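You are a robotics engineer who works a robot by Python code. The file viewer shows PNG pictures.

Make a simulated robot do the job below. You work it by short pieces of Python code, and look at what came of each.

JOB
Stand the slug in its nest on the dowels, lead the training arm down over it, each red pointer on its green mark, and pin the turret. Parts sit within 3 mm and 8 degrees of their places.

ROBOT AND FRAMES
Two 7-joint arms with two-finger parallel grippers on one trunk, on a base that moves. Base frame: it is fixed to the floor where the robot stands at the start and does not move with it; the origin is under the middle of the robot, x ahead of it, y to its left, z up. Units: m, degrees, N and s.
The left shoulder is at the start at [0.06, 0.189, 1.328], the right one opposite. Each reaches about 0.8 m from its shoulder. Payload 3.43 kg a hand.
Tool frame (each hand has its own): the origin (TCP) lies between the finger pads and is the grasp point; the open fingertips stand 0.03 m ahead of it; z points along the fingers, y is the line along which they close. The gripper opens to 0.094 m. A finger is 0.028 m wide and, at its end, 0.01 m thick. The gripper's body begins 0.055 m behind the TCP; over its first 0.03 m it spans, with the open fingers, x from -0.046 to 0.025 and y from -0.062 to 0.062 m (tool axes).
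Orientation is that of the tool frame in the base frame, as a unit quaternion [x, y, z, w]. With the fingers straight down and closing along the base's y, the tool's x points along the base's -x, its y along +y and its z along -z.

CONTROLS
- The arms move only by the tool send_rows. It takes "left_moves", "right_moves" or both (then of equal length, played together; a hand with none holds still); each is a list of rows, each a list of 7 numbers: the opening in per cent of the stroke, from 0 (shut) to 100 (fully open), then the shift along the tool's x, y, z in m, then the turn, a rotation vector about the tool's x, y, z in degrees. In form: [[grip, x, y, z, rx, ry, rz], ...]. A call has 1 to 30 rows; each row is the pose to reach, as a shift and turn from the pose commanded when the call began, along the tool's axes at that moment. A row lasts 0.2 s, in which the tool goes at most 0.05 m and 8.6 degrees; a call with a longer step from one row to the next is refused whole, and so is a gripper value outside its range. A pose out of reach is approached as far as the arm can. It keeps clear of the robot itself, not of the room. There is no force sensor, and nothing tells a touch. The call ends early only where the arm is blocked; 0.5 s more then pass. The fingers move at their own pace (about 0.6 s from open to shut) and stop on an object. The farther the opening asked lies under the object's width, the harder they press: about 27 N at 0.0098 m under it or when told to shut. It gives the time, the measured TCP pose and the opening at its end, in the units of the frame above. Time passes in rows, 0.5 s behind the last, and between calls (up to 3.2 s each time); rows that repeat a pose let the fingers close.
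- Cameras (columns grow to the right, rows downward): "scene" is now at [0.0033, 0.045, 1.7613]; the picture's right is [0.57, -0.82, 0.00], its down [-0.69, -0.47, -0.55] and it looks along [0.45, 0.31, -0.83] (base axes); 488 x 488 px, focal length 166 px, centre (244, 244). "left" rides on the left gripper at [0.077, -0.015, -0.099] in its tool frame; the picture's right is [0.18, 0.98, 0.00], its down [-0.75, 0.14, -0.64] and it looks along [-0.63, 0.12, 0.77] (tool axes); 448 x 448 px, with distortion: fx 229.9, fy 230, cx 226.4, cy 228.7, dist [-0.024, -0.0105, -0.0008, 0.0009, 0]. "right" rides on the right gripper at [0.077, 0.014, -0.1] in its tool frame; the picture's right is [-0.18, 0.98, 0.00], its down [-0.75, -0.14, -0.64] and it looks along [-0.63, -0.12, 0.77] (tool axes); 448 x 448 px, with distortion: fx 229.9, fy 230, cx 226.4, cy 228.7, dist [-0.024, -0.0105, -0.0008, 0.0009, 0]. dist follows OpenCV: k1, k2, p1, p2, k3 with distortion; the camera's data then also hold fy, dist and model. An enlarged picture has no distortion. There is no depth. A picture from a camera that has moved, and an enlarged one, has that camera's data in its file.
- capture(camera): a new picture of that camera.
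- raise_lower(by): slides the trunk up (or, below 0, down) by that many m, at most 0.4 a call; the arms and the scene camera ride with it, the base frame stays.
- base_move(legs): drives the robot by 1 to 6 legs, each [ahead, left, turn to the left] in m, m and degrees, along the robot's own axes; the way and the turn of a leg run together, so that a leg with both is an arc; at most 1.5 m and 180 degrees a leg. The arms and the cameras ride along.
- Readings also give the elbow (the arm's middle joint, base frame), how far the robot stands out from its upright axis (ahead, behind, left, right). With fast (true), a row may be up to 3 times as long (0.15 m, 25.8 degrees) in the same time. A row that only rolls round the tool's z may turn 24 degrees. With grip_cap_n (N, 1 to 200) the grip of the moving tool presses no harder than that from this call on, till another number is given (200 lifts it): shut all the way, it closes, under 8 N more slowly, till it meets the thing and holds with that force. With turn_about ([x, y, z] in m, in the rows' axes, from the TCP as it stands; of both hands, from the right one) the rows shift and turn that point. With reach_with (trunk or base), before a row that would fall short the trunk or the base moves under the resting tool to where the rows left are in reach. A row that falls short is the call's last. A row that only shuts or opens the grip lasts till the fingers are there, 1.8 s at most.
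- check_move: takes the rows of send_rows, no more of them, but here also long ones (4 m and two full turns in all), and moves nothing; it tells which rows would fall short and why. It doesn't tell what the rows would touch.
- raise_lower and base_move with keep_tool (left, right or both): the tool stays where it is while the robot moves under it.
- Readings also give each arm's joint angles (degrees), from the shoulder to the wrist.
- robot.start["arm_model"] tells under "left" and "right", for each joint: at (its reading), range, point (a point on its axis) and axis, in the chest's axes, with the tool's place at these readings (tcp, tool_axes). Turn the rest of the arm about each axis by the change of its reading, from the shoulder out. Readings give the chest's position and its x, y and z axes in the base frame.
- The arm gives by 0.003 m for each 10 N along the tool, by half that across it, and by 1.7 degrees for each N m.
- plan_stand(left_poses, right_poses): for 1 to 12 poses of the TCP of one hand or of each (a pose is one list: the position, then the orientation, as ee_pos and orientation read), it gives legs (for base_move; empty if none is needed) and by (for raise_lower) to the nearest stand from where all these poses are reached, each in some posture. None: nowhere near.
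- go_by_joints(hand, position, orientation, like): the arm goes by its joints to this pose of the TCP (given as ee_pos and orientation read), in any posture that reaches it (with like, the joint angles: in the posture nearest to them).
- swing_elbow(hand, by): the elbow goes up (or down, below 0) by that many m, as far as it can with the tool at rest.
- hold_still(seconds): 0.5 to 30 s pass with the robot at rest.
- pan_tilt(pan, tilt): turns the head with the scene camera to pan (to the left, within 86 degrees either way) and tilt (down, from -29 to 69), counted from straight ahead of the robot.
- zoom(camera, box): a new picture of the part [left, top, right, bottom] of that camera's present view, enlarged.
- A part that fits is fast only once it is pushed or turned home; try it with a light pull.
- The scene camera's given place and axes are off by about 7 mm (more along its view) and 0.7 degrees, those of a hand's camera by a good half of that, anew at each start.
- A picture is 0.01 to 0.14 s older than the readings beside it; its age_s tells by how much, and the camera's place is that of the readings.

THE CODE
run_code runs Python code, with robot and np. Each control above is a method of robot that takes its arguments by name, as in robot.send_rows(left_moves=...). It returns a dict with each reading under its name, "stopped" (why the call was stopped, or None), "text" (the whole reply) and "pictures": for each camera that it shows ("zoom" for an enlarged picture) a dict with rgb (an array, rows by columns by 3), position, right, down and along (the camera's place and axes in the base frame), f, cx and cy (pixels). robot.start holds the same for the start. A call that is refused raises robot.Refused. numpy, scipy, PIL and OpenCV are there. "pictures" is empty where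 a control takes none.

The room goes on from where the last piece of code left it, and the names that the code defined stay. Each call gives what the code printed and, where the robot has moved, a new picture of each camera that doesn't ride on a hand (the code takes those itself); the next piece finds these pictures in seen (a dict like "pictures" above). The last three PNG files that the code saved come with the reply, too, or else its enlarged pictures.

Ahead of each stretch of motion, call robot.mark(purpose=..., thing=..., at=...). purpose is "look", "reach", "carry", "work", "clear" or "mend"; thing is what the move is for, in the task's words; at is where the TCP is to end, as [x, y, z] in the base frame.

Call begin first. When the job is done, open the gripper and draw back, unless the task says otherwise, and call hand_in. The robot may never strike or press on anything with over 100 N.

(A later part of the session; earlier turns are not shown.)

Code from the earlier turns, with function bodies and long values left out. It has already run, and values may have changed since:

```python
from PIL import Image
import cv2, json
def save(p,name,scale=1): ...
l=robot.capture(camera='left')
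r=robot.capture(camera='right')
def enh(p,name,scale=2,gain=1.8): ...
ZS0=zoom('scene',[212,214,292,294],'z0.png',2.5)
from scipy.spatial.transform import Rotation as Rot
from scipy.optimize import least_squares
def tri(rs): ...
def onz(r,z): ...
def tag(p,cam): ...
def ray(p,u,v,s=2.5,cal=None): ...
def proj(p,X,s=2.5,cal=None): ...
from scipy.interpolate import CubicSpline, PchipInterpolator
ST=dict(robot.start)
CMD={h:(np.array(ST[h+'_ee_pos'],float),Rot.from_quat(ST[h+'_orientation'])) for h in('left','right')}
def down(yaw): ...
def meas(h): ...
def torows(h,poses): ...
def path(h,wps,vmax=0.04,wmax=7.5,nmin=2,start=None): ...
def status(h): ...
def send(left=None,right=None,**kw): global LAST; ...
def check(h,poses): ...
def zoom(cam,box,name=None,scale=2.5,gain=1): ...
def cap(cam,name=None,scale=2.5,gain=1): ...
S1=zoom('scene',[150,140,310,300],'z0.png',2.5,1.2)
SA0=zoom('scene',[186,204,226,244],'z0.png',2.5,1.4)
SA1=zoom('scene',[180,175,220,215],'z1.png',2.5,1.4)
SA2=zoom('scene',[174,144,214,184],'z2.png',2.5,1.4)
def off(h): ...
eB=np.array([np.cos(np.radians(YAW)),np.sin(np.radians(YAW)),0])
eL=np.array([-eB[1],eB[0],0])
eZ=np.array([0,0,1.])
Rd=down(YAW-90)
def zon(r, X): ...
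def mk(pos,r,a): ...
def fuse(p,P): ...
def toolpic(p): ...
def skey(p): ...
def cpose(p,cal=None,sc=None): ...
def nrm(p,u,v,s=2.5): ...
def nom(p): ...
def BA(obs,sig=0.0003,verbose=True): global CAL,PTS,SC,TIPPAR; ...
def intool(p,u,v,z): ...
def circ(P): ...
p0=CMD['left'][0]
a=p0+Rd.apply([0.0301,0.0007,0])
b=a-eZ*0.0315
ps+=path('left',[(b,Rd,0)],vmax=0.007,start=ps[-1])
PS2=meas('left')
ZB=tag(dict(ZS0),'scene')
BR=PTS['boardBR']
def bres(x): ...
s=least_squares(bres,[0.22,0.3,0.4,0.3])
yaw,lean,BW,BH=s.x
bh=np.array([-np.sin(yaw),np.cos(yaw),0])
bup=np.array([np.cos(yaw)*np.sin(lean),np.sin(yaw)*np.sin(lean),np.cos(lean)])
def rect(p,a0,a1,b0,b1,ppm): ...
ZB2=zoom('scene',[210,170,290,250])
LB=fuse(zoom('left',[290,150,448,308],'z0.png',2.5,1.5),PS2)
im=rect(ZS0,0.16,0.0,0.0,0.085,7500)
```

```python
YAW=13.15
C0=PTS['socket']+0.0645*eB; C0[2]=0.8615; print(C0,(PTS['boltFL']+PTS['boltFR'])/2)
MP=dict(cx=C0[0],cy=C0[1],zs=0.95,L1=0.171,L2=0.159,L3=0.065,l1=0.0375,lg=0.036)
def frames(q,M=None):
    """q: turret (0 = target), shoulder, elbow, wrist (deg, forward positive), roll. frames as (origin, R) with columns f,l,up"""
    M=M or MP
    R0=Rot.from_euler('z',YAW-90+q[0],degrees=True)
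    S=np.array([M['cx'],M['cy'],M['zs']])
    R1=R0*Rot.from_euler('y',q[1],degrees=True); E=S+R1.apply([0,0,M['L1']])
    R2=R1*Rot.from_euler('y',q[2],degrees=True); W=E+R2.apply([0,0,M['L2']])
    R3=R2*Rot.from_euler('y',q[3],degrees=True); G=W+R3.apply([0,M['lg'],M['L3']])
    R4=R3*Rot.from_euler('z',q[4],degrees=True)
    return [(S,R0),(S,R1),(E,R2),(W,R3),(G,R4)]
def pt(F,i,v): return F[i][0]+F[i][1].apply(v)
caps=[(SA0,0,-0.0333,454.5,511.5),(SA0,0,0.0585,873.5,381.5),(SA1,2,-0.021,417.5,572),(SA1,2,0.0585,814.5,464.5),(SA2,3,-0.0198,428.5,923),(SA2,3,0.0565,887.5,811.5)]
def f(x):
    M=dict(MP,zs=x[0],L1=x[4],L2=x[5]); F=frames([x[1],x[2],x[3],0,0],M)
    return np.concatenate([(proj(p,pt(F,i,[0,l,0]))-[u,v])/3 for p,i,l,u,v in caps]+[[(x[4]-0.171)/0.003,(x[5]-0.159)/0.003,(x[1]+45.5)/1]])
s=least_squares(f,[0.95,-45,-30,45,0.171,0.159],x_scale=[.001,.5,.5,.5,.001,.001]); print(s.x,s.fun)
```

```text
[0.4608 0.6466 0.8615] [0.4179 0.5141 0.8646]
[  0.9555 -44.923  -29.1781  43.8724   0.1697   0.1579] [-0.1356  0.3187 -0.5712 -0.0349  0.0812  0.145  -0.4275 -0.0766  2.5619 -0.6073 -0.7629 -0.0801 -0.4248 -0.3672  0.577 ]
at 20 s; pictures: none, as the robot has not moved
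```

```python
blk=[((1,-1,1),662,600),((1,1,1),821,563),((-1,-1,1),549,327),((-1,1,1),701,291),((1,-1,-1),688,715),((1,1,-1),838,680)]
fin=[((1,-1),655,428),((1,1),760,402),((-1,-1),541,153),((-1,1),645,127)]
def f(x):
    zs,q1,q2,q3,L1,L2,q4,L3,a,b,c,lg,fa,fb,fh=x
    M=dict(MP,zs=zs,L1=L1,L2=L2,L3=L3,lg=lg); F=frames([q1,q2,q3,q4,0],M)
    return np.concatenate([(proj(p,pt(F,i,[0,l,0]))-[u,v])/3 for p,i,l,u,v in caps]+[(proj(SA2,pt(F,4,np.array(sg)*[a,b,c]))-[u,v])/3 for sg,u,v in blk]+[(proj(SA2,pt(F,4,[sg[0]*fa,sg[1]*fb,fh]))-[u,v])/3 for sg,u,v in fin]+[[(L1-0.171)/0.002,(L2-0.159)/0.002,(q1+45)/.5,(q2+30)/1,(q3-45)/1,q4/3]])
s=least_squares(f,[0.955,-45,-30,45,0.171,0.159,0,0.06,0.03,0.012,0.012,0.036,0.028,0.008,0.04],x_scale=[.001,.5,.5,.5,.001,.001,.5]+[.001]*8); print(s.x,s.fun)
MP.update(zs=s.x[0],L1=s.x[4],L2=s.x[5],L3=s.x[7],lg=s.x[11],ba=s.x[8],bb=s.x[9],bc=s.x[10],fa=s.x[12],fb=s.x[13],fh=s.x[14])
Q0=[s.x[1],s.x[2],s.x[3],s.x[6],0]
print('start block',frames(Q0)[4][0],'target',[x[0] for x in frames([0,30,75,75,90])])
```

```text
[  0.9555 -44.9532 -29.8031  44.7896   0.1695   0.1589   0.0551   0.0703   0.028    0.012    0.0114   0.0353   0.0274   0.0079   0.0415] [-0.1279  0.3467 -0.546   0.0458 -0.0241  0.0527 -0.736  -0.0632  2.552  -0.5949 -0.8388 -0.0032  0.2494 -0.0142 -0.7397  0.2282  0.0175 -0.514
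  0.6245  0.2594 -0.2812  0.1873  0.2655 -0.1736  0.0672 -0.4683  0.3765  0.269  -0.3528 -0.545  -0.2201  0.7773 -0.7296 -0.0254  0.0937  0.1969
 -0.2104  0.0184]
start block [0.5039 0.6492 1.324 ] target [array([0.4608, 0.6466, 0.9555]), array([0.4608, 0.6466, 0.9555]), array([0.4801, 0.5641, 1.1023]), array([0.515 , 0.4146, 1.0612]), array([0.5494, 0.4226, 0.9909])]
at 20 s; pictures: none, as the robot has not moved
```

```python
def zavg(cam,box,n=6):
    zs=[zoom(cam,box) for _ in range(n)]; z=zs[0]; z['rgb']=np.mean([np.asarray(a['rgb'],float) for a in zs],0); return z
def sat(p,name,k=2.5,gain=1.8,scale=2.5):
    a=np.asarray(p['rgb'],float); m=a.mean(2,keepdims=True); enh({'rgb':np.clip(m+(a-m)*k,0,255)},name,scale,gain)
sat(zavg('scene',[262,200,276,214]),'z0.png')
sat(zavg('scene',[190,158,208,176]),'z1.png',gain=2.2)
sat(zavg('scene',[248,198,264,214]),'z2.png')
```

```text
at 20 s; pictures: z0.png, z1.png, z2.png
```

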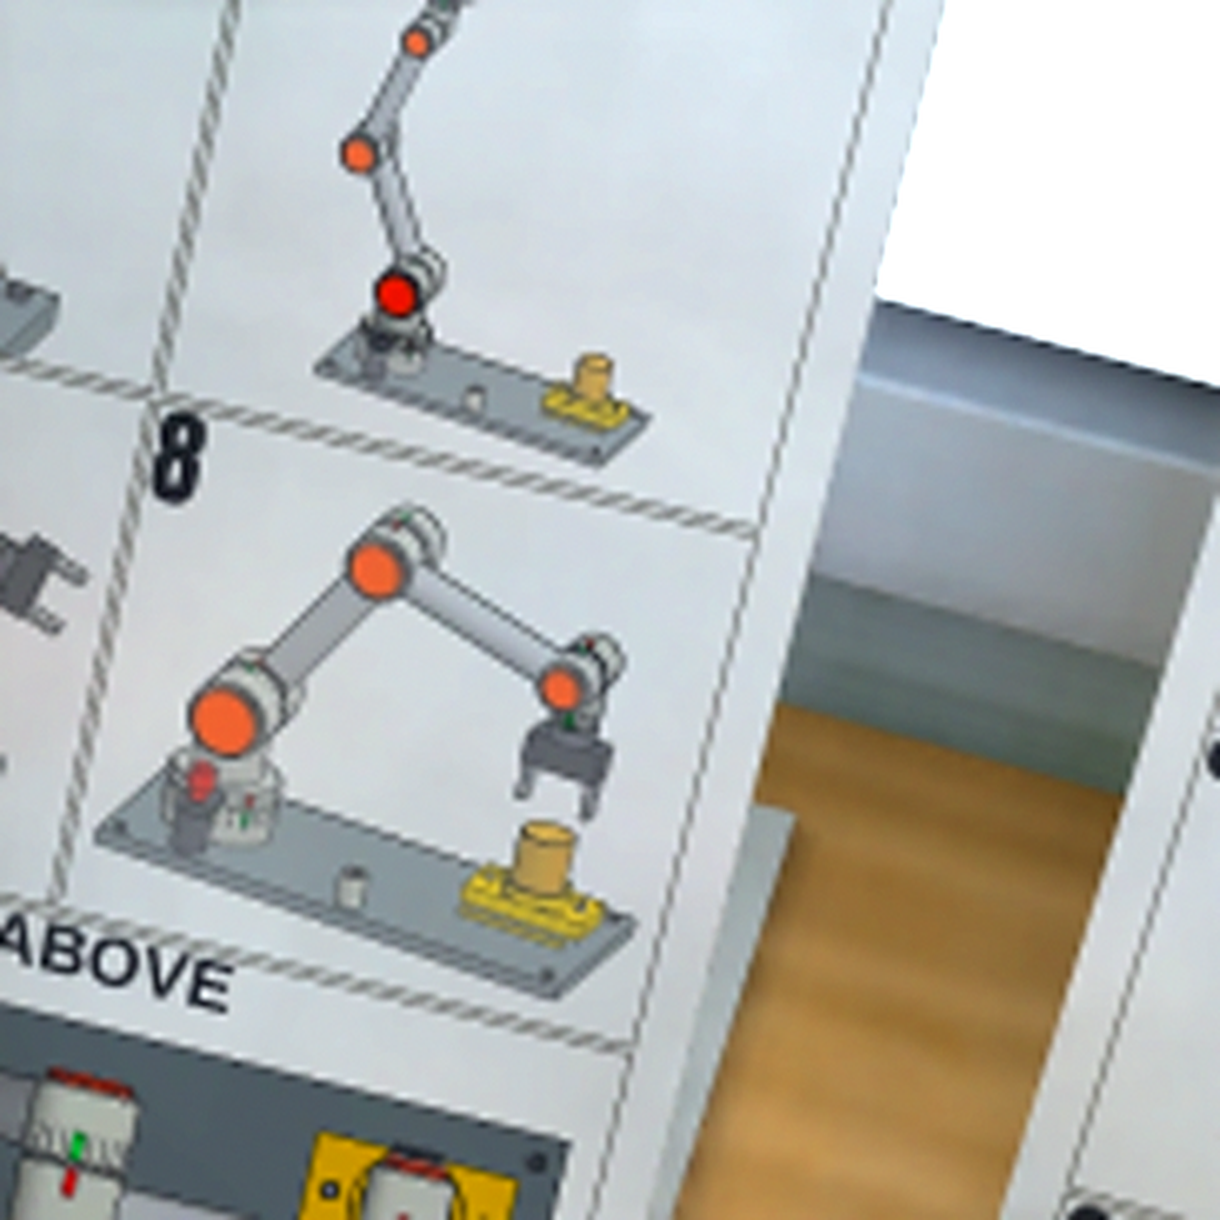

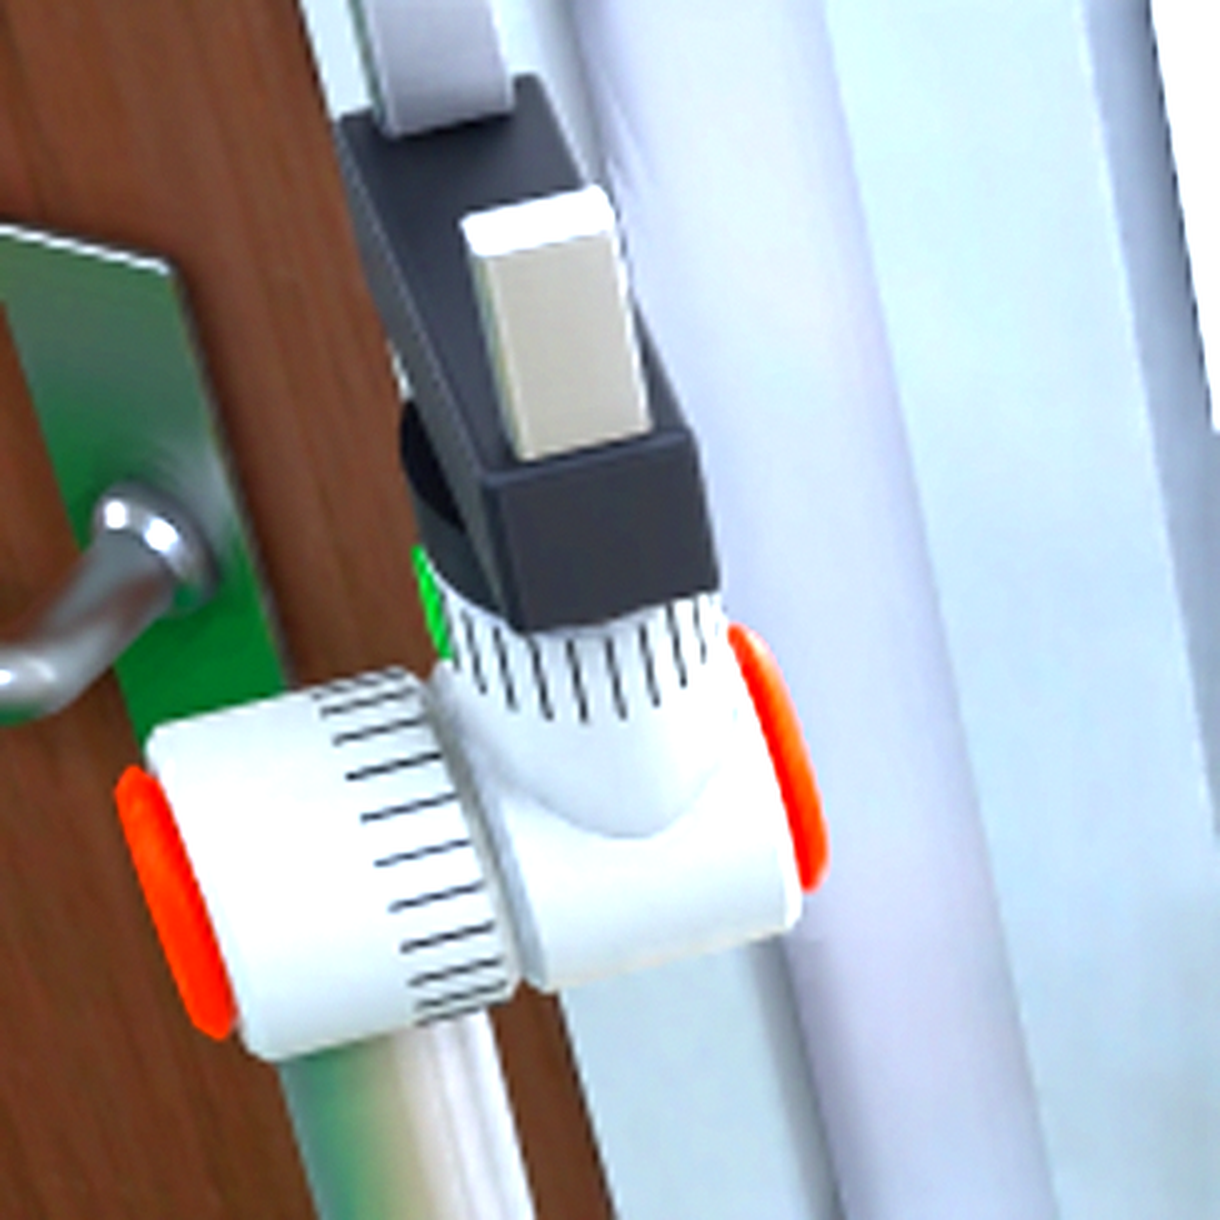

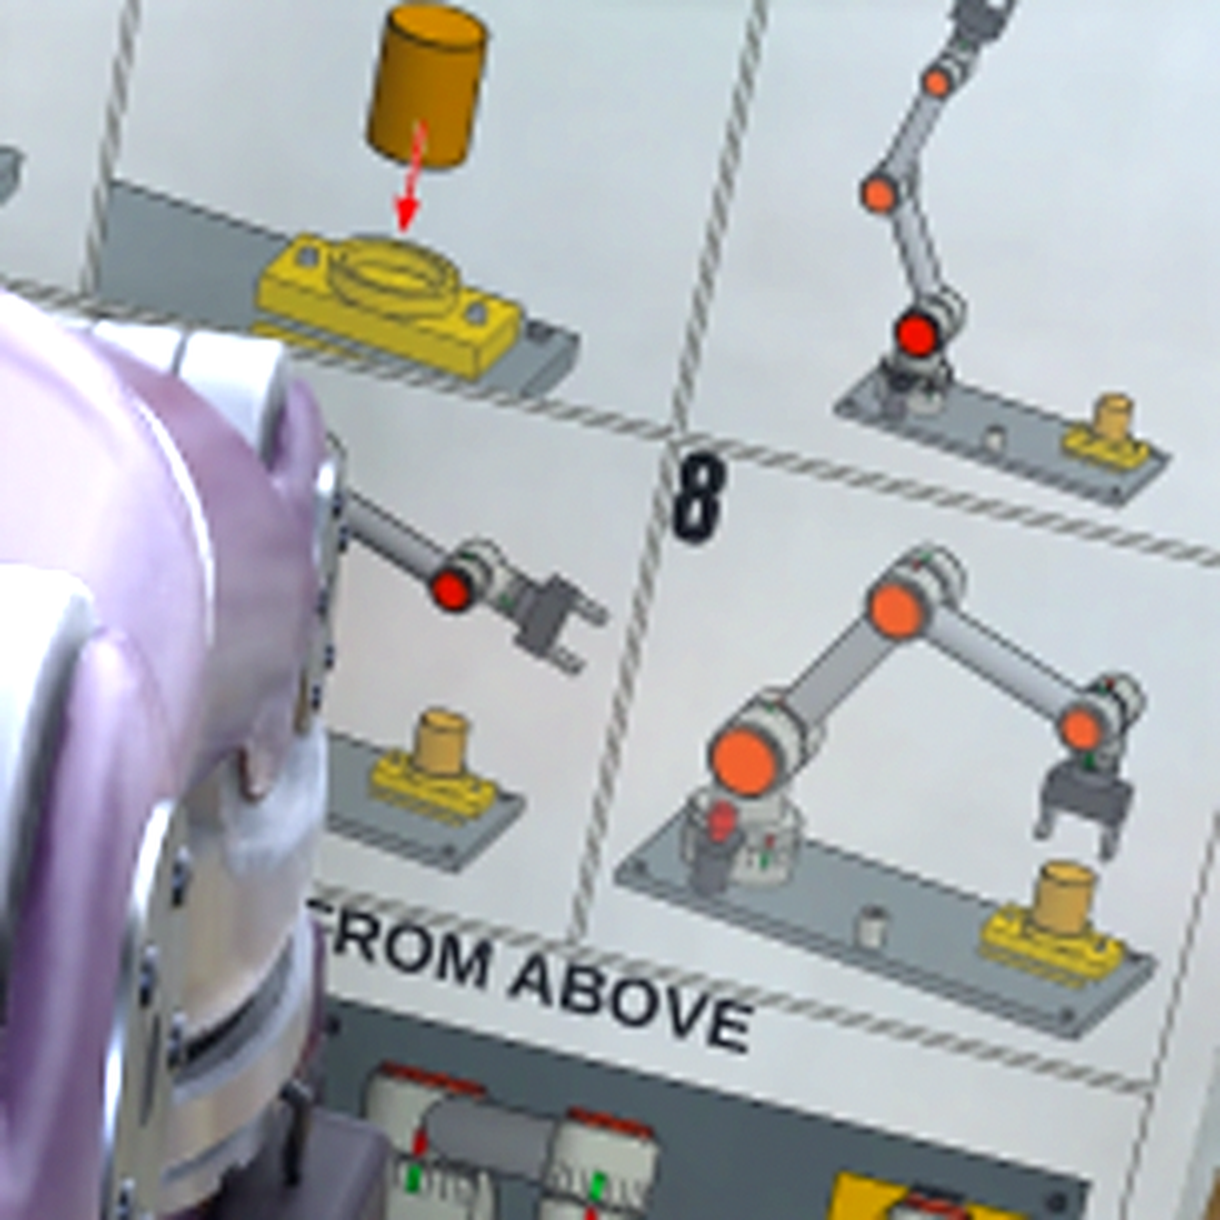

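```python
AM=robot.start['arm_model']['left']
def fk(q,chest=np.array([0,0,1.328]),heading=0):
    R=np.eye(3);t=np.zeros(3);P=[]
    for i in range(7):
        a=np.array(AM['axis'][i]);p=np.array(AM['point'][i]); P.append(R@p+t)
        Ri=Rot.from_rotvec(a*np.radians(q[i]-AM['at'][i])).as_matrix()
        t=t+R@(p-Ri@p);R=R@Ri
    H=Rot.from_euler('z',heading,degrees=True)
    return H.apply(R@np.array(AM['tcp'])+t)+chest,H*Rot.from_matrix(R@np.array(AM['tool_axes']).T),H.apply(np.array(P))+chest
print(fk(ST['left_joint angles'])[0],meas('left')[0])
RG=np.array(AM['range'])
def ik(p,R,q0,**k):
    def f(q):
        a,b,_=fk(q,**k); return np.r_[(a-p)*1000,np.degrees((b*R.inv()).as_rotvec())*3,(q-q0)*0.02]
    s=least_squares(f,np.clip(q0,RG[:,0]+1e-3,RG[:,1]-1e-3),bounds=(RG[:,0],RG[:,1])); return s.x,np.linalg.norm(s.fun[:6])
RGRIP=Rot.from_matrix(np.array([[0,0,-1.],[-1,0,0],[0,1,0]]).T)  # tool x=-w, z=+y
print(np.linalg.det(RGRIP.as_matrix()),RGRIP.as_matrix())
def hand(q,back=0.008,M=None,o=(0,0,0)):
    G,R=frames(q,M)[4]; return G+R.apply(np.array([0,-back,0])+o),R*RGRIP
def sm(t): t=np.clip(t,0,1); return t*t*(3-2*t)
def qlead(t,rs=-90):
    a=t
    return [-45+45*sm((t-0.3)/0.6),-30+60*a,45+30*a,75*a,0]
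way=[hand(qlead(0),0.09)]+[hand(qlead(t)) for t in np.linspace(0,1,11)]+[hand([0,30,75,75,r]) for r in(-30,-60,-90)]
for chest,hd in(([0,0,1.328],0),([-0.05,0.25,1.328],13)):
    print(chest,hd)
    for q0 in ([60,30,10,80,90,-80,-60],[60,30,10,80,-90,-80,-60],[60,30,10,80,90,-80,100],[60,30,10,80,-90,-80,100]):
        q,e=ik(*way[0],np.array(q0,float),chest=np.array(chest),heading=hd)
        if e>2: continue
        print('start')
        for p,R in way:
            q,e=ik(p,R,q,chest=np.array(chest),heading=hd); print(p,np.round(q),round(e,1))
        break
```

```text
[0.5493 0.4208 0.9289] [0.5512 0.4236 0.9246]
1.0 [[ 0. -1.  0.]
 [ 0.  0.  1.]
 [-1.  0.  0.]]
[0, 0, 1.328] 0
[-0.05, 0.25, 1.328] 13
start
[0.4278 0.6971 1.3237] [ 38.  44.  10.  85. -85. -86.  25.] 0.0
[0.4974 0.6538 1.3237] [ 28.  47.   9.  81. -78. -79.  27.] 0.0
[0.4669 0.6047 1.3155] [ 26.  38.  16.  93. -74. -80.   1.] 0.0
[0.4384 0.5588 1.2971] [ 24.  31.  23. 102. -70. -81. -26.] 0.0
[0.413  0.5179 1.2697] [ 20.  28.  30. 108. -66. -84. -51.] 0.0
[0.4011 0.4796 1.2351] [ 14.  28.  38. 110. -56. -88. -77.] 0.0
[0.4149 0.4426 1.1953] [  2.  32.  44. 107. -35. -93. -99.] 0.0
[0.4503 0.4149 1.1525] [ -12.   42.   44.   98.  -10.  -94. -115.] 0.0
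[0.4944 0.4033 1.1087] [ -21.   54.   39.   85.   10.  -88. -131.] 0.0
[0.5302 0.4055 1.0661] [ -25.   68.   32.   72.   22.  -82. -150.] 0.0
[0.5436 0.4123 1.0264] [ -25.   79.   27.   63.   26.  -80. -168.] 0.0
[0.5416 0.4208 0.9909] [ -22.  102.  -12.   85.   20.  -84. -172.] 30.9
[0.5436 0.4171 0.9909] [ -31.  101.  -12.   80.   51.  -80. -172.] 65.5
[0.5471 0.415  0.9909] [ -35.  100.  -12.   74.   74.  -78. -172.] 116.2
[0.5512 0.4148 0.9909] [ -36.   99.  -12.   65.   98.  -78. -172.] 168.1
at 20 s; pictures: none, as the robot has not moved
```

```python
l0=tag(l['pictures']['left'],'left'); r0=tag(r['pictures']['right'],'right')
print('bench corner',onz(ray(S1,208,872),0.851),onz(ray(l0,748,114,2),0.851),'edge',onz(ray(S1,690,1040),0.851),onz(ray(r0,450,282,2),0.851),'left edge',onz(ray(S1,470,500),0.851))
for z in (0.05,0.2,0.3): print(z,'base',onz(ray(r0,370,115,2),z),onz(ray(r0,505,72,2),z),onz(ray(l0,290,46,2),z),onz(ray(l0,140,15,2),z))
print('feet',onz(ray(r0,730,68,2),0.0),onz(ray(r0,312,258,2),0.0),onz(ray(S1,385,1000),0.0),onz(ray(S1,385,1000),0.5))
print(ST['stands out'],ST['robot x, y, heading'])
def Rgrip(side,cam):
    z={'+x':[-1,0,0],'-y':[0,1,0],'-x':[1,0,0]}[side]; x=[0,0,cam]; return Rot.from_matrix(np.array([x,np.cross(z,x),z],float).T)
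def hand(q,side='+x',cam=-1,back=0.018,M=None):
    G,R=frames(q,M)[4]; Rg=R*Rgrip(side,cam); return G-Rg.apply([0,0,back]),Rg
def wayI(cam):
    w=[hand([-45,-30,45,0,0],cam=cam,back=0.08)]+[hand([-45,-30,45,0,r],cam=cam) for r in(0,-30,-60)]
    return w+[hand(qlead(t)[:4]+[-90],cam=cam) for t in np.linspace(0,1,7)]
def test(way,chest,hd,q0,show=False):
    q=np.array(q0,float); worst=0; mg=999
    for p,R in way:
        q,e=ik(p,R,q,chest=np.array(chest),heading=hd); worst=max(worst,e); mg=min(mg,np.min(np.minimum(q-RG[:,0],RG[:,1]-q)))
        if show: print(p,np.round(q),round(e,1))
        if e>30 and not show: break
    return round(worst,1),round(mg)
for cam in(-1,1):
  for sh in(0.2,0.3,0.4,0.5):
    for zc in(1.328,1.2,1.08):
        ch=eL*sh+eZ*zc
        print(cam,sh,zc,test(wayI(cam),ch,13,[20,30,10,80,40,-60,-30 if cam<0 else 140]))
```

```text
bench corner [0.1964 0.6776 0.851 ] [0.1965 0.6797 0.851 ] edge [0.3011 0.2645 0.851 ] [0.3365 0.0274 0.851 ] left edge [0.6509 0.7829 0.851 ]
0.05 base [ 0.2292 -0.1259  0.05  ] [0.2096 0.1622 0.05  ] [0.2247 0.0941 0.05  ] [ 0.2165 -0.2164  0.05  ]
0.2 base [ 0.226  -0.1034  0.2   ] [0.2089 0.1485 0.2   ] [0.2247 0.1354 0.2   ] [ 0.2174 -0.1381  0.2   ]
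0.3 base [ 0.224  -0.0884  0.3   ] [0.2085 0.1393 0.3   ] [0.2247 0.1629 0.3   ] [ 0.2181 -0.0859  0.3   ]
feet [0.2795 0.6388 0.    ] [ 0.4952 -0.3695  0.    ] [ 0.3715  0.8903 -0.    ] [0.2673 0.6486 0.5   ]
[0.604, 0.23, 0.522, 0.279] [-0.0012, -0.0022, -0.1]
-1 0.2 1.328 (np.float64(25.7), 0)
-1 0.2 1.2 (np.float64(25.4), 0)
-1 0.2 1.08 (np.float64(31.4), 0)
-1 0.3 1.328 (np.float64(37.1), 0)
-1 0.3 1.2 (np.float64(36.2), 0)
-1 0.3 1.08 (np.float64(45.0), 0)
-1 0.4 1.328 (np.float64(58.5), 0)
-1 0.4 1.2 (np.float64(56.1), 0)
-1 0.4 1.08 (np.float64(64.5), 0)
-1 0.5 1.328 (np.float64(86.7), 0)
-1 0.5 1.2 (np.float64(81.9), 0)
-1 0.5 1.08 (np.float64(39.0), 0)
1 0.2 1.328 (np.float64(32.8), 0)
1 0.2 1.2 (np.float64(57.4), 0)
1 0.2 1.08 (np.float64(74.9), 0)
1 0.3 1.328 (np.float64(62.4), 0)
1 0.3 1.2 (np.float64(34.9), 0)
1 0.3 1.08 (np.float64(47.9), 0)
1 0.4 1.328 (np.float64(46.7), 0)
1 0.4 1.2 (np.float64(76.9), 0)
1 0.4 1.08 (np.float64(101.0), 0)
1 0.5 1.328 (np.float64(35.0), 0)
1 0.5 1.2 (np.float64(59.3), 0)
1 0.5 1.08 (np.float64(76.6), 0)
at 20 s; pictures: none, as the robot has not moved
```

```python
for cam,sh,zc in((-1,0.2,1.328),(-1,0.35,1.328),(1,0.2,1.2)):
    print(cam,sh,zc); test(wayI(cam),eL*sh+eZ*zc,13,[20,30,10,80,40,-60,-30 if cam<0 else 140],True)
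```

```text
-1 0.2 1.328
[0.4634 0.584  1.303 ] [ -9.  38.  28.  92.  52. -92. -18.] 0.0
[0.495  0.6348 1.3191] [ -3.  41.  24.  85.  46. -84. -22.] 0.0
[0.4886 0.6416 1.3197] [ 12.  33.  27.  97.   2. -81.  -8.] 0.0
[0.4864 0.6504 1.3214] [ 28.  37.  21.  92. -45. -76.   8.] 0.0
[0.4889 0.6591 1.3237] [ 35.  53.   9.  69. -83. -82.  34.] 0.0
[0.4391 0.5789 1.3043] [ 32.  35.  22.  90. -79. -83. -11.] 0.0
[0.3978 0.5105 1.2589] [ 29.  28.  36. 100. -74. -85. -54.] 0.0
[0.4055 0.446  1.1953] [ 14.  29.  49. 102. -48. -90. -97.] 0.0
[0.4698 0.4056 1.1233] [  -9.   45.   49.   87.   -6.  -92. -125.] 0.0
[0.5279 0.4058 1.0525] [ -17.   67.   38.   68.   16.  -83. -154.] 0.0
[0.5319 0.4185 0.9909] [ -15.  102.  -12.   88.   15.  -88. -172.] 25.7
-1 0.35 1.328
[0.4634 0.584  1.303 ] [-29.  46.  22.  82.  69. -95. -29.] 0.0
[0.495  0.6348 1.3191] [-22.  47.  19.  78.  63. -90. -32.] 0.0
[0.4886 0.6416 1.3197] [-11.  34.  26.  99.  25. -83. -17.] 0.0
[0.4864 0.6504 1.3214] [  7.  31.  24. 102. -23. -76.  -4.] 0.0
[0.4889 0.6591 1.3237] [ 18.  40.  14.  88. -68. -74.  20.] 0.0
[0.4391 0.5789 1.3043] [ 12.  28.  25. 103. -59. -77. -22.] 0.0
[0.3978 0.5105 1.2589] [  3.  24.  37. 110. -48. -84. -63.] 0.0
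[0.4055 0.446  1.1953] [-17.  33.  44. 105. -16. -91. -98.] 0.0
[0.4698 0.4056 1.1233] [ -34.   54.   35.   84.   19.  -84. -127.] 0.0
[0.5279 0.4058 1.0525] [ -37.   79.   21.   61.   37.  -75. -164.] 0.0
[0.5319 0.4185 0.9909] [ -33.  103.  -12.   77.   27.  -77. -172.] 46.7
1 0.2 1.2
[0.4634 0.584  1.303 ] [ -9.  22.  21.  98.  53. -81. 149.] 0.0
[0.495  0.6348 1.3191] [ -3.  28.  17.  90.  48. -73. 146.] 0.0
[0.4886 0.6416 1.3197] [ 12.  19.  19. 102.   2. -62. 171.] 0.0
[0.4864 0.6504 1.3214] [ 21.  36. -12. 118. -27. -67. 172.] 57.4
[0.4889 0.6591 1.3237] [ 29.  42. -12. 110. -54. -77. 172.] 115.4
[0.4391 0.5789 1.3043] [ 31.  37. -12. 113. -74. -81. 172.] 26.8
[0.3978 0.5105 1.2589] [ 29.  30.  -8. 127. -76. -82. 140.] 0.0
[0.4055 0.446  1.1953] [ 15.  30.   2. 138. -48. -83.  90.] 0.0
[0.4698 0.4056 1.1233] [ -9.  44.   5. 129.  -6. -88.  55.] 0.0
[0.5279 0.4058 1.0525] [-17.  61.   2. 111.  16. -84.  26.] 0.0
[0.5319 0.4185 0.9909] [-16.  72.   3. 102.  16. -87.  -1.] 0.0
at 20 s; pictures: none, as the robot has not moved
```

```python
def hand(q,side='+x',cam=-1,back=0.012,up=0.0045,M=None):
    G,R=frames(q,M)[4]; Rg=R*Rgrip(side,cam); return G+R.apply([0,0,up])-Rg.apply([0,0,back]),Rg
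def qlead(t):
    return [-45+45*sm((t-0.25)/0.6),-30+60*t,45+30*t,75*t,0]
def lead(t):  # t<0: mostly roll
    r=-90*np.clip((t+0.25)/0.45,0,1); tt=0 if t<-0.15 else ((t+0.15)**2/0.6 if t<0.15 else t)
    return qlead(tt)[:4]+[r]
way=[hand([-45,-30,45,0,0],back=0.085)]+[hand(lead(t)) for t in np.linspace(-0.25,1,16)]
print(test(way,[0,0,1.328],0,[45,30,20,90,10,-90,-15],True))
qpre,_=ik(*way[0],np.array([45,30,20,90,10,-90,-15.]))
HB=np.array([[x,y,z] for x in(-0.014,0.014) for y in(-0.047,0.047) for z in(0.03,)]+[[x,y,-0.06] for x in(-0.046,0.025) for y in(-0.066,0.066)]+[[0.1,-0.035,-0.1],[0.1,0.01,-0.1],[0.06,-0.035,-0.115]])
bn=np.cross(bh,bup); bn*=-np.sign(bn[0])
def seg(P,a,b):
    t=np.clip((P-a)@(b-a)/((b-a)@(b-a)),0,1); return np.linalg.norm(P-a-t[:,None]*(b-a),axis=1).min()
def clear(p,R,q):
    P=p+R.apply(HB); F=frames(q)
    d=min(seg(P,pt(F,1,[0,.0375,0]),pt(F,2,[0,.0375,0]))-.016,seg(P,pt(F,2,[0,0,0]),pt(F,3,[0,0,0]))-.014,seg(P,pt(F,2,[0,-.02,0]),pt(F,2,[0,.06,0]))-.025,seg(P,pt(F,3,[0,-.02,0]),pt(F,3,[0,.056,0]))-.02)
    return round(((P-BR)@bn).min(),3),round(d,3),round(P[:,2].min(),3)
p0=CMD['left'][0]
qa,_=ik(p0+eZ*0.05,Rd,np.array(ST['left_joint angles']))
print(qa,qpre)
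for t in np.linspace(0,1,11):
    p,R,_=fk(qa+(qpre-qa)*t); print(round(t,1),p,R.apply([0,0,1]),clear(p,R,Q0))
```

```text
[0.4603 0.5789 1.3061] [ 37.  36.  28.  97.  20. -87.  -7.] 0.0
[0.4975 0.6388 1.325 ] [ 40.  43.  21.  84.  18. -75. -10.] 0.0
[0.4948 0.641  1.3251] [ 49.  42.  21.  86.  -8. -74.  -0.] 0.0
[0.4906 0.6401 1.325 ] [ 56.  45.  19.  83. -33. -75.   9.] 0.0
[0.4801 0.6283 1.3233] [ 62.  50.  16.  76. -55. -81.  15.] 0.0
[0.4637 0.6053 1.3182] [ 66.  55.  13.  68. -73. -89.  15.] 0.0
[0.4421 0.5722 1.3067] [ 67.  57.  11.  63. -89. -96.   6.] 0.0
[0.4199 0.5366 1.2869] [ 68.  51.  16.  69. -97. -97. -13.] 0.0
[0.4057 0.5018 1.2604] [ 68.  44.  24.  78. -96. -94. -37.] 0.0
[0.4086 0.4669 1.2293] [ 66.  39.  33.  86. -89. -90. -62.] 0.0
[0.4288 0.436  1.1947] [ 60.  37.  41.  90. -76. -87. -86.] 0.0
[0.4614 0.4141 1.1581] [  51.   40.   47.   89.  -57.  -88. -108.] 0.0
[0.4973 0.404  1.1207] [  41.   46.   49.   83.  -38.  -89. -124.] 0.0
[0.5265 0.4035 1.0838] [  34.   54.   49.   75.  -25.  -88. -138.] 0.0
[0.5403 0.4069 1.0485] [  32.   63.   47.   67.  -19.  -87. -151.] 0.0
[0.5397 0.4114 1.0158] [  32.   70.   45.   61.  -19.  -86. -165.] 0.0
[0.5377 0.4199 0.9864] [  34.   72.   77.   10.  -22.  -70. -172.] 0.1
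(np.float64(0.1), 0)
[  25.4961   82.4682    2.5827   45.8568    0.0638   49.1769 -102.3902] [ 36.9964  35.7688  27.9256  97.2407  20.4323 -87.0645  -6.7781]
0.0 [0.5516 0.4221 0.9735] [-0. -0. -1.] (np.float64(0.077), np.float64(0.133), np.float64(0.943))
0.1 [0.5737 0.4407 0.9841] [ 0.1742  0.0645 -0.9826] (np.float64(0.06), np.float64(0.128), np.float64(0.946))
0.2 [0.5911 0.4616 1.0019] [ 0.3333  0.1461 -0.9314] (np.float64(0.053), np.float64(0.128), np.float64(0.956))
0.3 [0.6023 0.4842 1.0264] [ 0.4697  0.2428 -0.8488] (np.float64(0.057), np.float64(0.132), np.float64(0.975))
0.4 [0.6061 0.5075 1.0567] [ 0.5768  0.3503 -0.738 ] (np.float64(0.074), np.float64(0.114), np.float64(1.003))
0.5 [0.6016 0.5303 1.092 ] [ 0.6499  0.4624 -0.6032] (np.float64(0.089), np.float64(0.088), np.float64(1.039))
0.6 [0.5884 0.5509 1.1313] [ 0.6867  0.5718 -0.4489] (np.float64(0.108), np.float64(0.064), np.float64(1.082))
0.7 [0.5668 0.5677 1.1735] [ 0.6873  0.6702 -0.2802] (np.float64(0.139), np.float64(0.058), np.float64(1.101))
0.8 [0.5374 0.579  1.2175] [ 0.6543  0.7493 -0.1024] (np.float64(0.179), np.float64(0.007), np.float64(1.122))
0.9 [0.5013 0.5831 1.2621] [0.5928 0.8015 0.0792] (np.float64(0.231), np.float64(0.022), np.float64(1.15))
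1.0 [0.4603 0.5789 1.3061] [0.5097 0.8205 0.2588] (np.float64(0.292), np.float64(0.061), np.float64(1.184))
at 20 s; pictures: none, as the robot has not moved
```

```python
def approach_poses(n=10):
    P=PchipInterpolator([0,0.45,0.8,1],[p0+eZ*0.05,[0.49,0.455,1.11],[0.44,0.535,1.26],way[0][0]])
    return [(P(t),fk(qa+(qpre-qa)*t)[1],70) for t in np.linspace(0,1,n)]
ap=approach_poses(8); q=qa.copy()
for p,R,g in ap:
    q,e=ik(p,R,q); print(p,np.round(q),round(e,1),clear(p,R,Q0))
full=ap+[(p,R,50) for p,R in way[1:]]+[(*hand([0,30,75,75+d,-90]),50) for d in(2,4,6)]
print(len(full))
r=check('left',full)
```

```text
[0.5516 0.4221 0.9735] [  25.   82.    3.   46.    0.   49. -102.] 0.0 (np.float64(0.077), np.float64(0.133), np.float64(0.943))
[0.5323 0.4264 1.0105] [ 27.  60.  15.  72.   5.  18. -91.] 0.0 (np.float64(0.112), np.float64(0.163), np.float64(0.969))
[0.5128 0.4375 1.0539] [ 29.  49.  17.  91. -10.  -8. -60.] 0.1 (np.float64(0.155), np.float64(0.155), np.float64(1.003))
[0.493  0.4526 1.1024] [ 31.  39.  23. 102.   2. -30. -55.] 0.0 (np.float64(0.206), np.float64(0.155), np.float64(1.048))
[0.4689 0.4769 1.1621] [ 33.  31.  27. 110.   6. -48. -42.] 0.0 (np.float64(0.242), np.float64(0.133), np.float64(1.111))
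[0.4453 0.5138 1.2288] [ 37.  25.  30. 113.   8. -63. -29.] 0.0 (np.float64(0.28), np.float64(0.099), np.float64(1.153))
[0.4418 0.5477 1.2758] [ 38.  26.  31. 108.  14. -76. -17.] 0.0 (np.float64(0.295), np.float64(0.083), np.float64(1.17))
[0.4603 0.5789 1.3061] [ 37.  35.  30.  96.  20. -87.  -7.] 0.0 (np.float64(0.292), np.float64(0.061), np.float64(1.184))
27
left hand would fall short: row 27 (row 27: joint 4, 7 at its end (1 is at the shoulder); short by 0.001 m and 4.0 degrees; another posture of the arm reaches the last pose; with reach_with the robot looks for a place from which the rows are in reach)
at 20 s; pictures: scene
```

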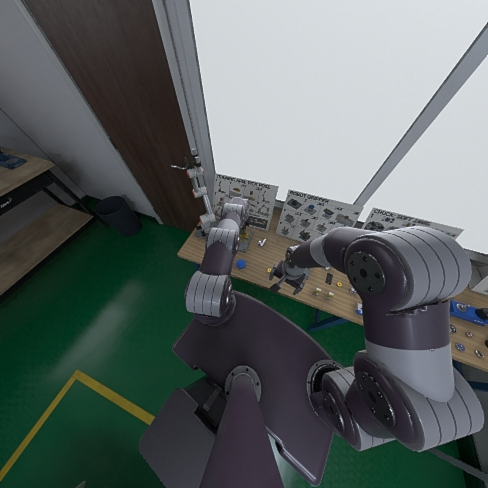

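```python
QV=PchipInterpolator([0,0.2,0.45,0.75,1],[qa,[27,58,13,76,1,15,-86],[31,39,23,102,3,-30,-56],[36.5,25,30,113,9,-63,-28],qpre])
wp=[(*fk(QV(t))[:2],62) for t in np.linspace(0,1,15)]
wp[-1]=(*way[0],62); wp[0]=(p0+eZ*0.05,Rd,62)
print([clear(p,R,Q0) for p,R,g in wp[::2]])
robot.mark(purpose='clear',thing='slug',at=[0.551,0.423,0.974])
send(left=[(p0+eZ*0.001,Rd,62)]*1)
ps=path('left',wp,vmax=0.04,wmax=7.7); print(len(ps))
robot.mark(purpose='reach',thing='training arm',at=[0.4975,0.639,1.325])
if len(ps)<=30:
    send(left=ps)
    PA0=meas('left'); LA0=fuse(cap('left','l.png',2.5,1.3),PA0)
    LA1=fuse(zoom('left',[150,60,310,220],'z0.png',2.5,1.3),PA0)
```

```text
[(np.float64(0.077), np.float64(0.133), np.float64(0.944)), (np.float64(0.104), np.float64(0.159), np.float64(0.975)), (np.float64(0.143), np.float64(0.161), np.float64(1.001)), (np.float64(0.197), np.float64(0.153), np.float64(1.041)), (np.float64(0.235), np.float64(0.135), np.float64(1.104)), (np.float64(0.273), np.float64(0.106), np.float64(1.145)), (np.float64(0.285), np.float64(0.087), np.float64(1.163)), (np.float64(0.292), np.float64(0.061), np.float64(1.184))]
left pos [0.5514 0.4239 0.9243] err mm [-0.2  1.8 -0.2] rot err [-0.02  0.16  0.09] w 0.0587 j [25.4, 91.3, 1.1, 38.8, -0.2, 48.8, -102.0] elbow [0.3448, 0.3266, 1.2843]
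t 20.8 stopped None chest [0.003, 0.0016, 1.3282]
23
left pos [0.4587 0.5786 1.3077] err mm [-1.6 -0.3  1.6] rot err [-0.23  0.08  0.2 ] w 0.0587 j [36.7, 28.2, 40.1, 90.5, 21.0, -85.1, -7.6] elbow [0.2489, 0.3263, 1.4952]
t 25.8 stopped None chest [0.0024, 0.0017, 1.3287]
at 26 s; pictures: scene, l.png, z0.png
```

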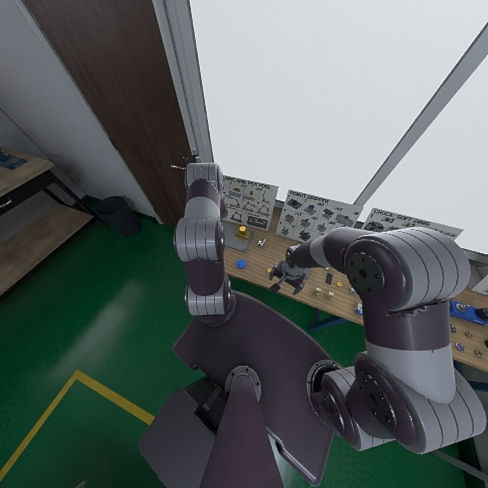

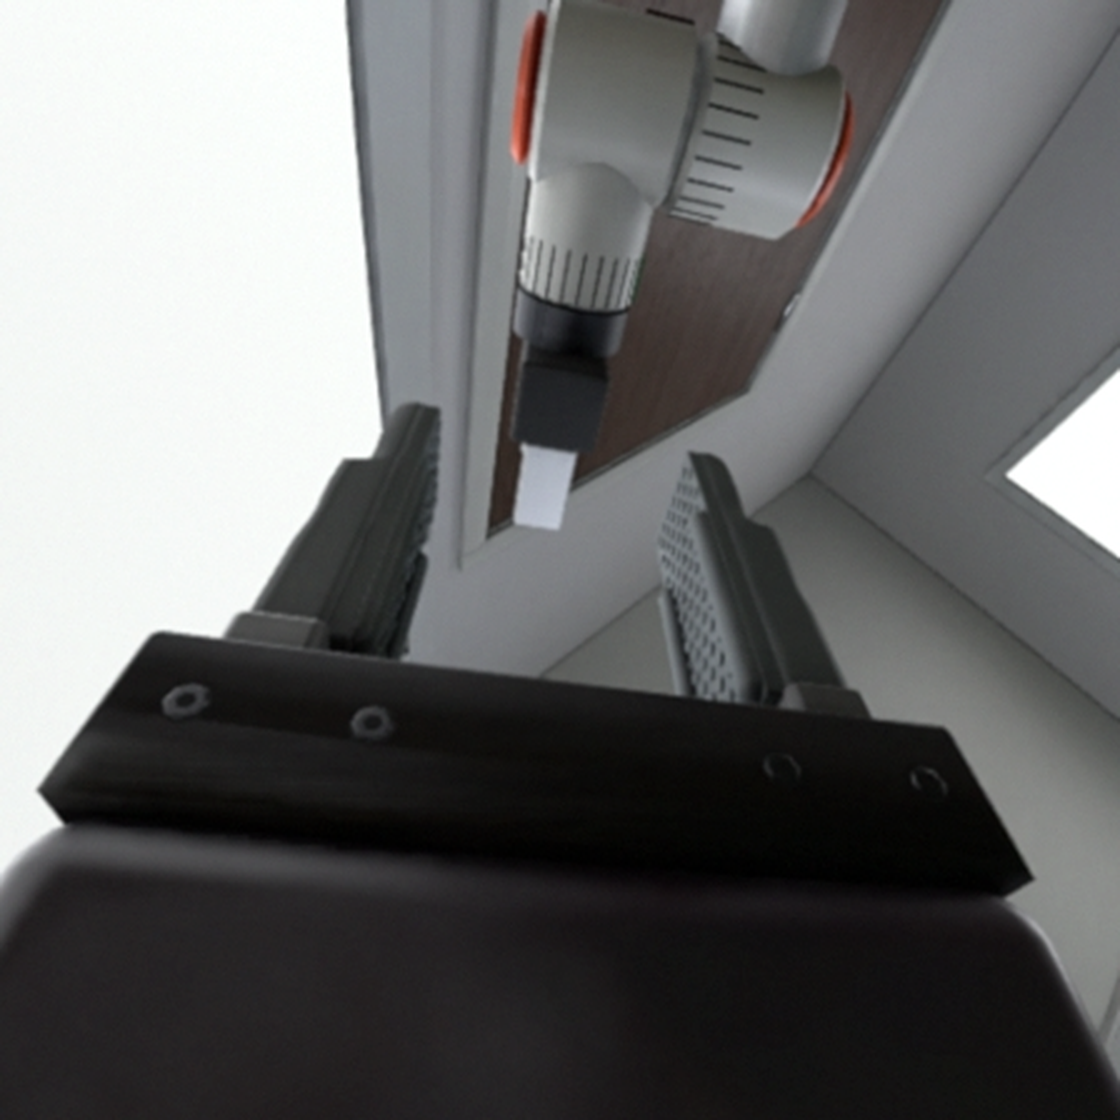

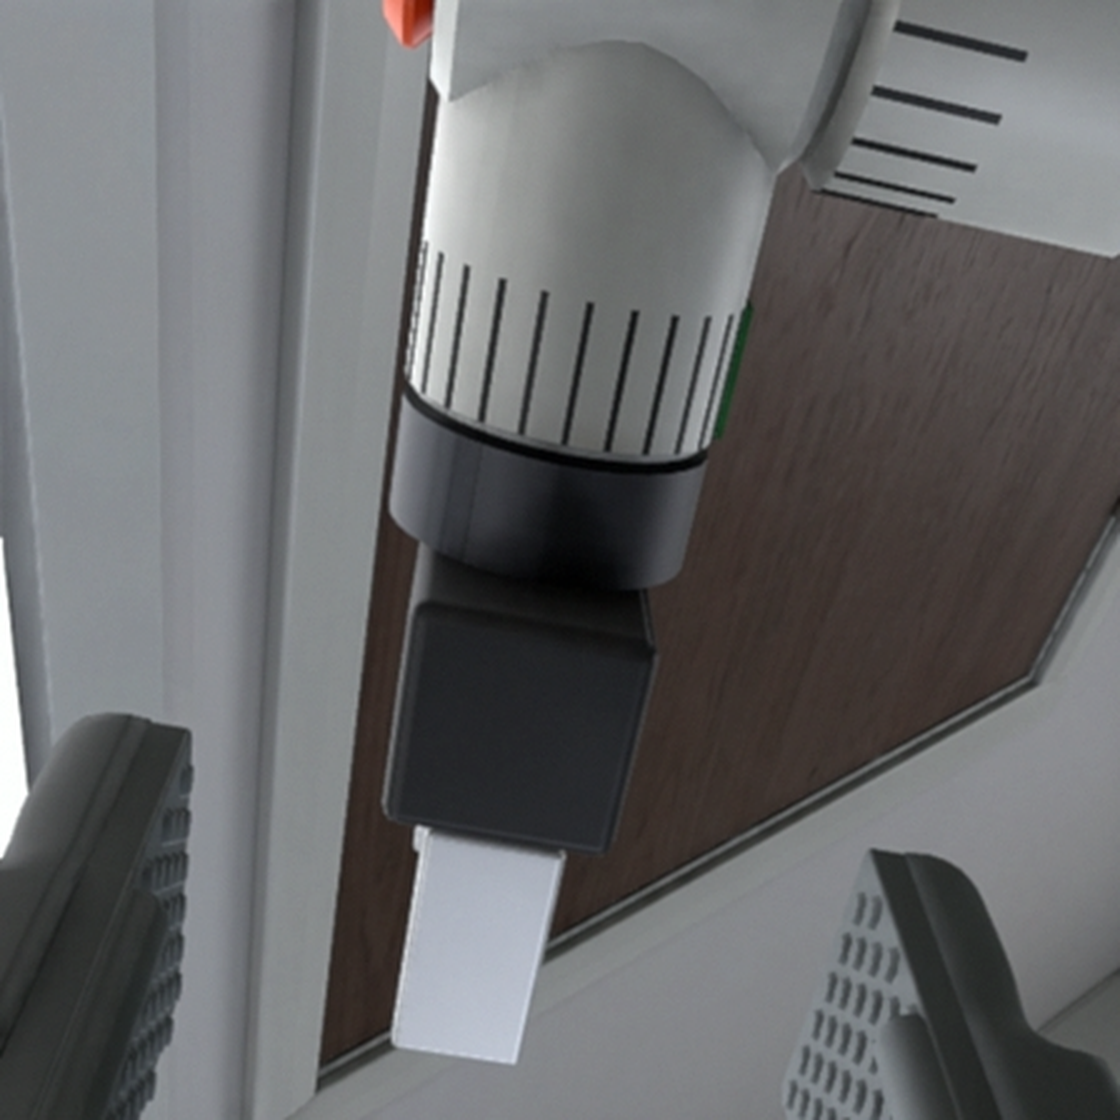

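```python
def cyl(F,i,c,ax,r,n=48):
    a=np.linspace(0,2*np.pi,n+1); e={'y':([1,0,0],[0,0,1]),'z':([1,0,0],[0,1,0])}[ax]
    return pt(F,i,np.array(c)+r*(np.outer(np.cos(a),e[0])+np.outer(np.sin(a),e[1])))
def box(F,i,lo,hi):
    L=[]
    for k in range(3):
        for a in(0,1):
            for b in(0,1):
                s=[a,b]; s.insert(k,0); e=[a,b]; e.insert(k,1)
                L.append(pt(F,i,np.array([[(lo,hi)[s[j]][j] for j in range(3)],[(lo,hi)[e[j]][j] for j in range(3)]])))
    return L
def wire(q,M=None):
    M=M or MP; F=frames(q,M); L=[]
    for l,r in((-0.0355,0.0245),(-0.029,0.03),(0.016,0.03),(0.054,0.03),(0.061,0.0245)): L.append(cyl(F,0,[0,l,0],'y',r))
    for l,r in((-0.0235,0.02),(-0.016,0.0254),(0.016,0.0254),(0.054,0.0254),(0.061,0.02)): L.append(cyl(F,2,[0,l,0],'y',r))
    for l,r in((-0.022,0.015),(-0.015,0.02),(0.016,0.02),(0.052,0.02),(0.058,0.015)): L.append(cyl(F,3,[0,l,0],'y',r))
    for z in(-M['bc'],-M['bc']-0.012): L.append(cyl(F,4,[0,0,z],'z',0.0155))
    d=np.array([M['ba'],M['bb'],M['bc']]); L+=box(F,4,-d,d)
    for sg in(1,-1): L+=box(F,4,[sg*M['fa'],-M['fb'],M['bc']],[sg*(M['fa']-0.006),M['fb'],M['fh']])
    L.append(cyl(F,0,[0,-0.0645,0.9015-M['zs']],'z',0.0045))
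    return L
def overlay(p,L,name,s=2.5,gain=1.3):
    a=np.clip(np.asarray(p['rgb'],float)*gain,0,255).astype(np.uint8); im=cv2.resize(a,None,fx=s,fy=s,interpolation=cv2.INTER_CUBIC)
    o,R=cpose(p)
    for P in L:
        if (((P-o)@R)[:,2]<0.02).any(): continue
        uv=proj(p,P,s)
        if np.abs(uv).max()<5000: cv2.polylines(im,[np.round((uv-0.5)*16).astype(np.int32)],False,(0,255,255),1,cv2.LINE_AA,4)
    Image.fromarray(im).save(name)
overlay(LA0,wire(Q0),'o0.png'); overlay(LA1,wire(Q0),'o1.png')
SN1=zoom('scene',[222,212,262,252],'z0.png',2.5,1.4)
```

```text
at 26 s; pictures: o0.png, o1.png, z0.png
```

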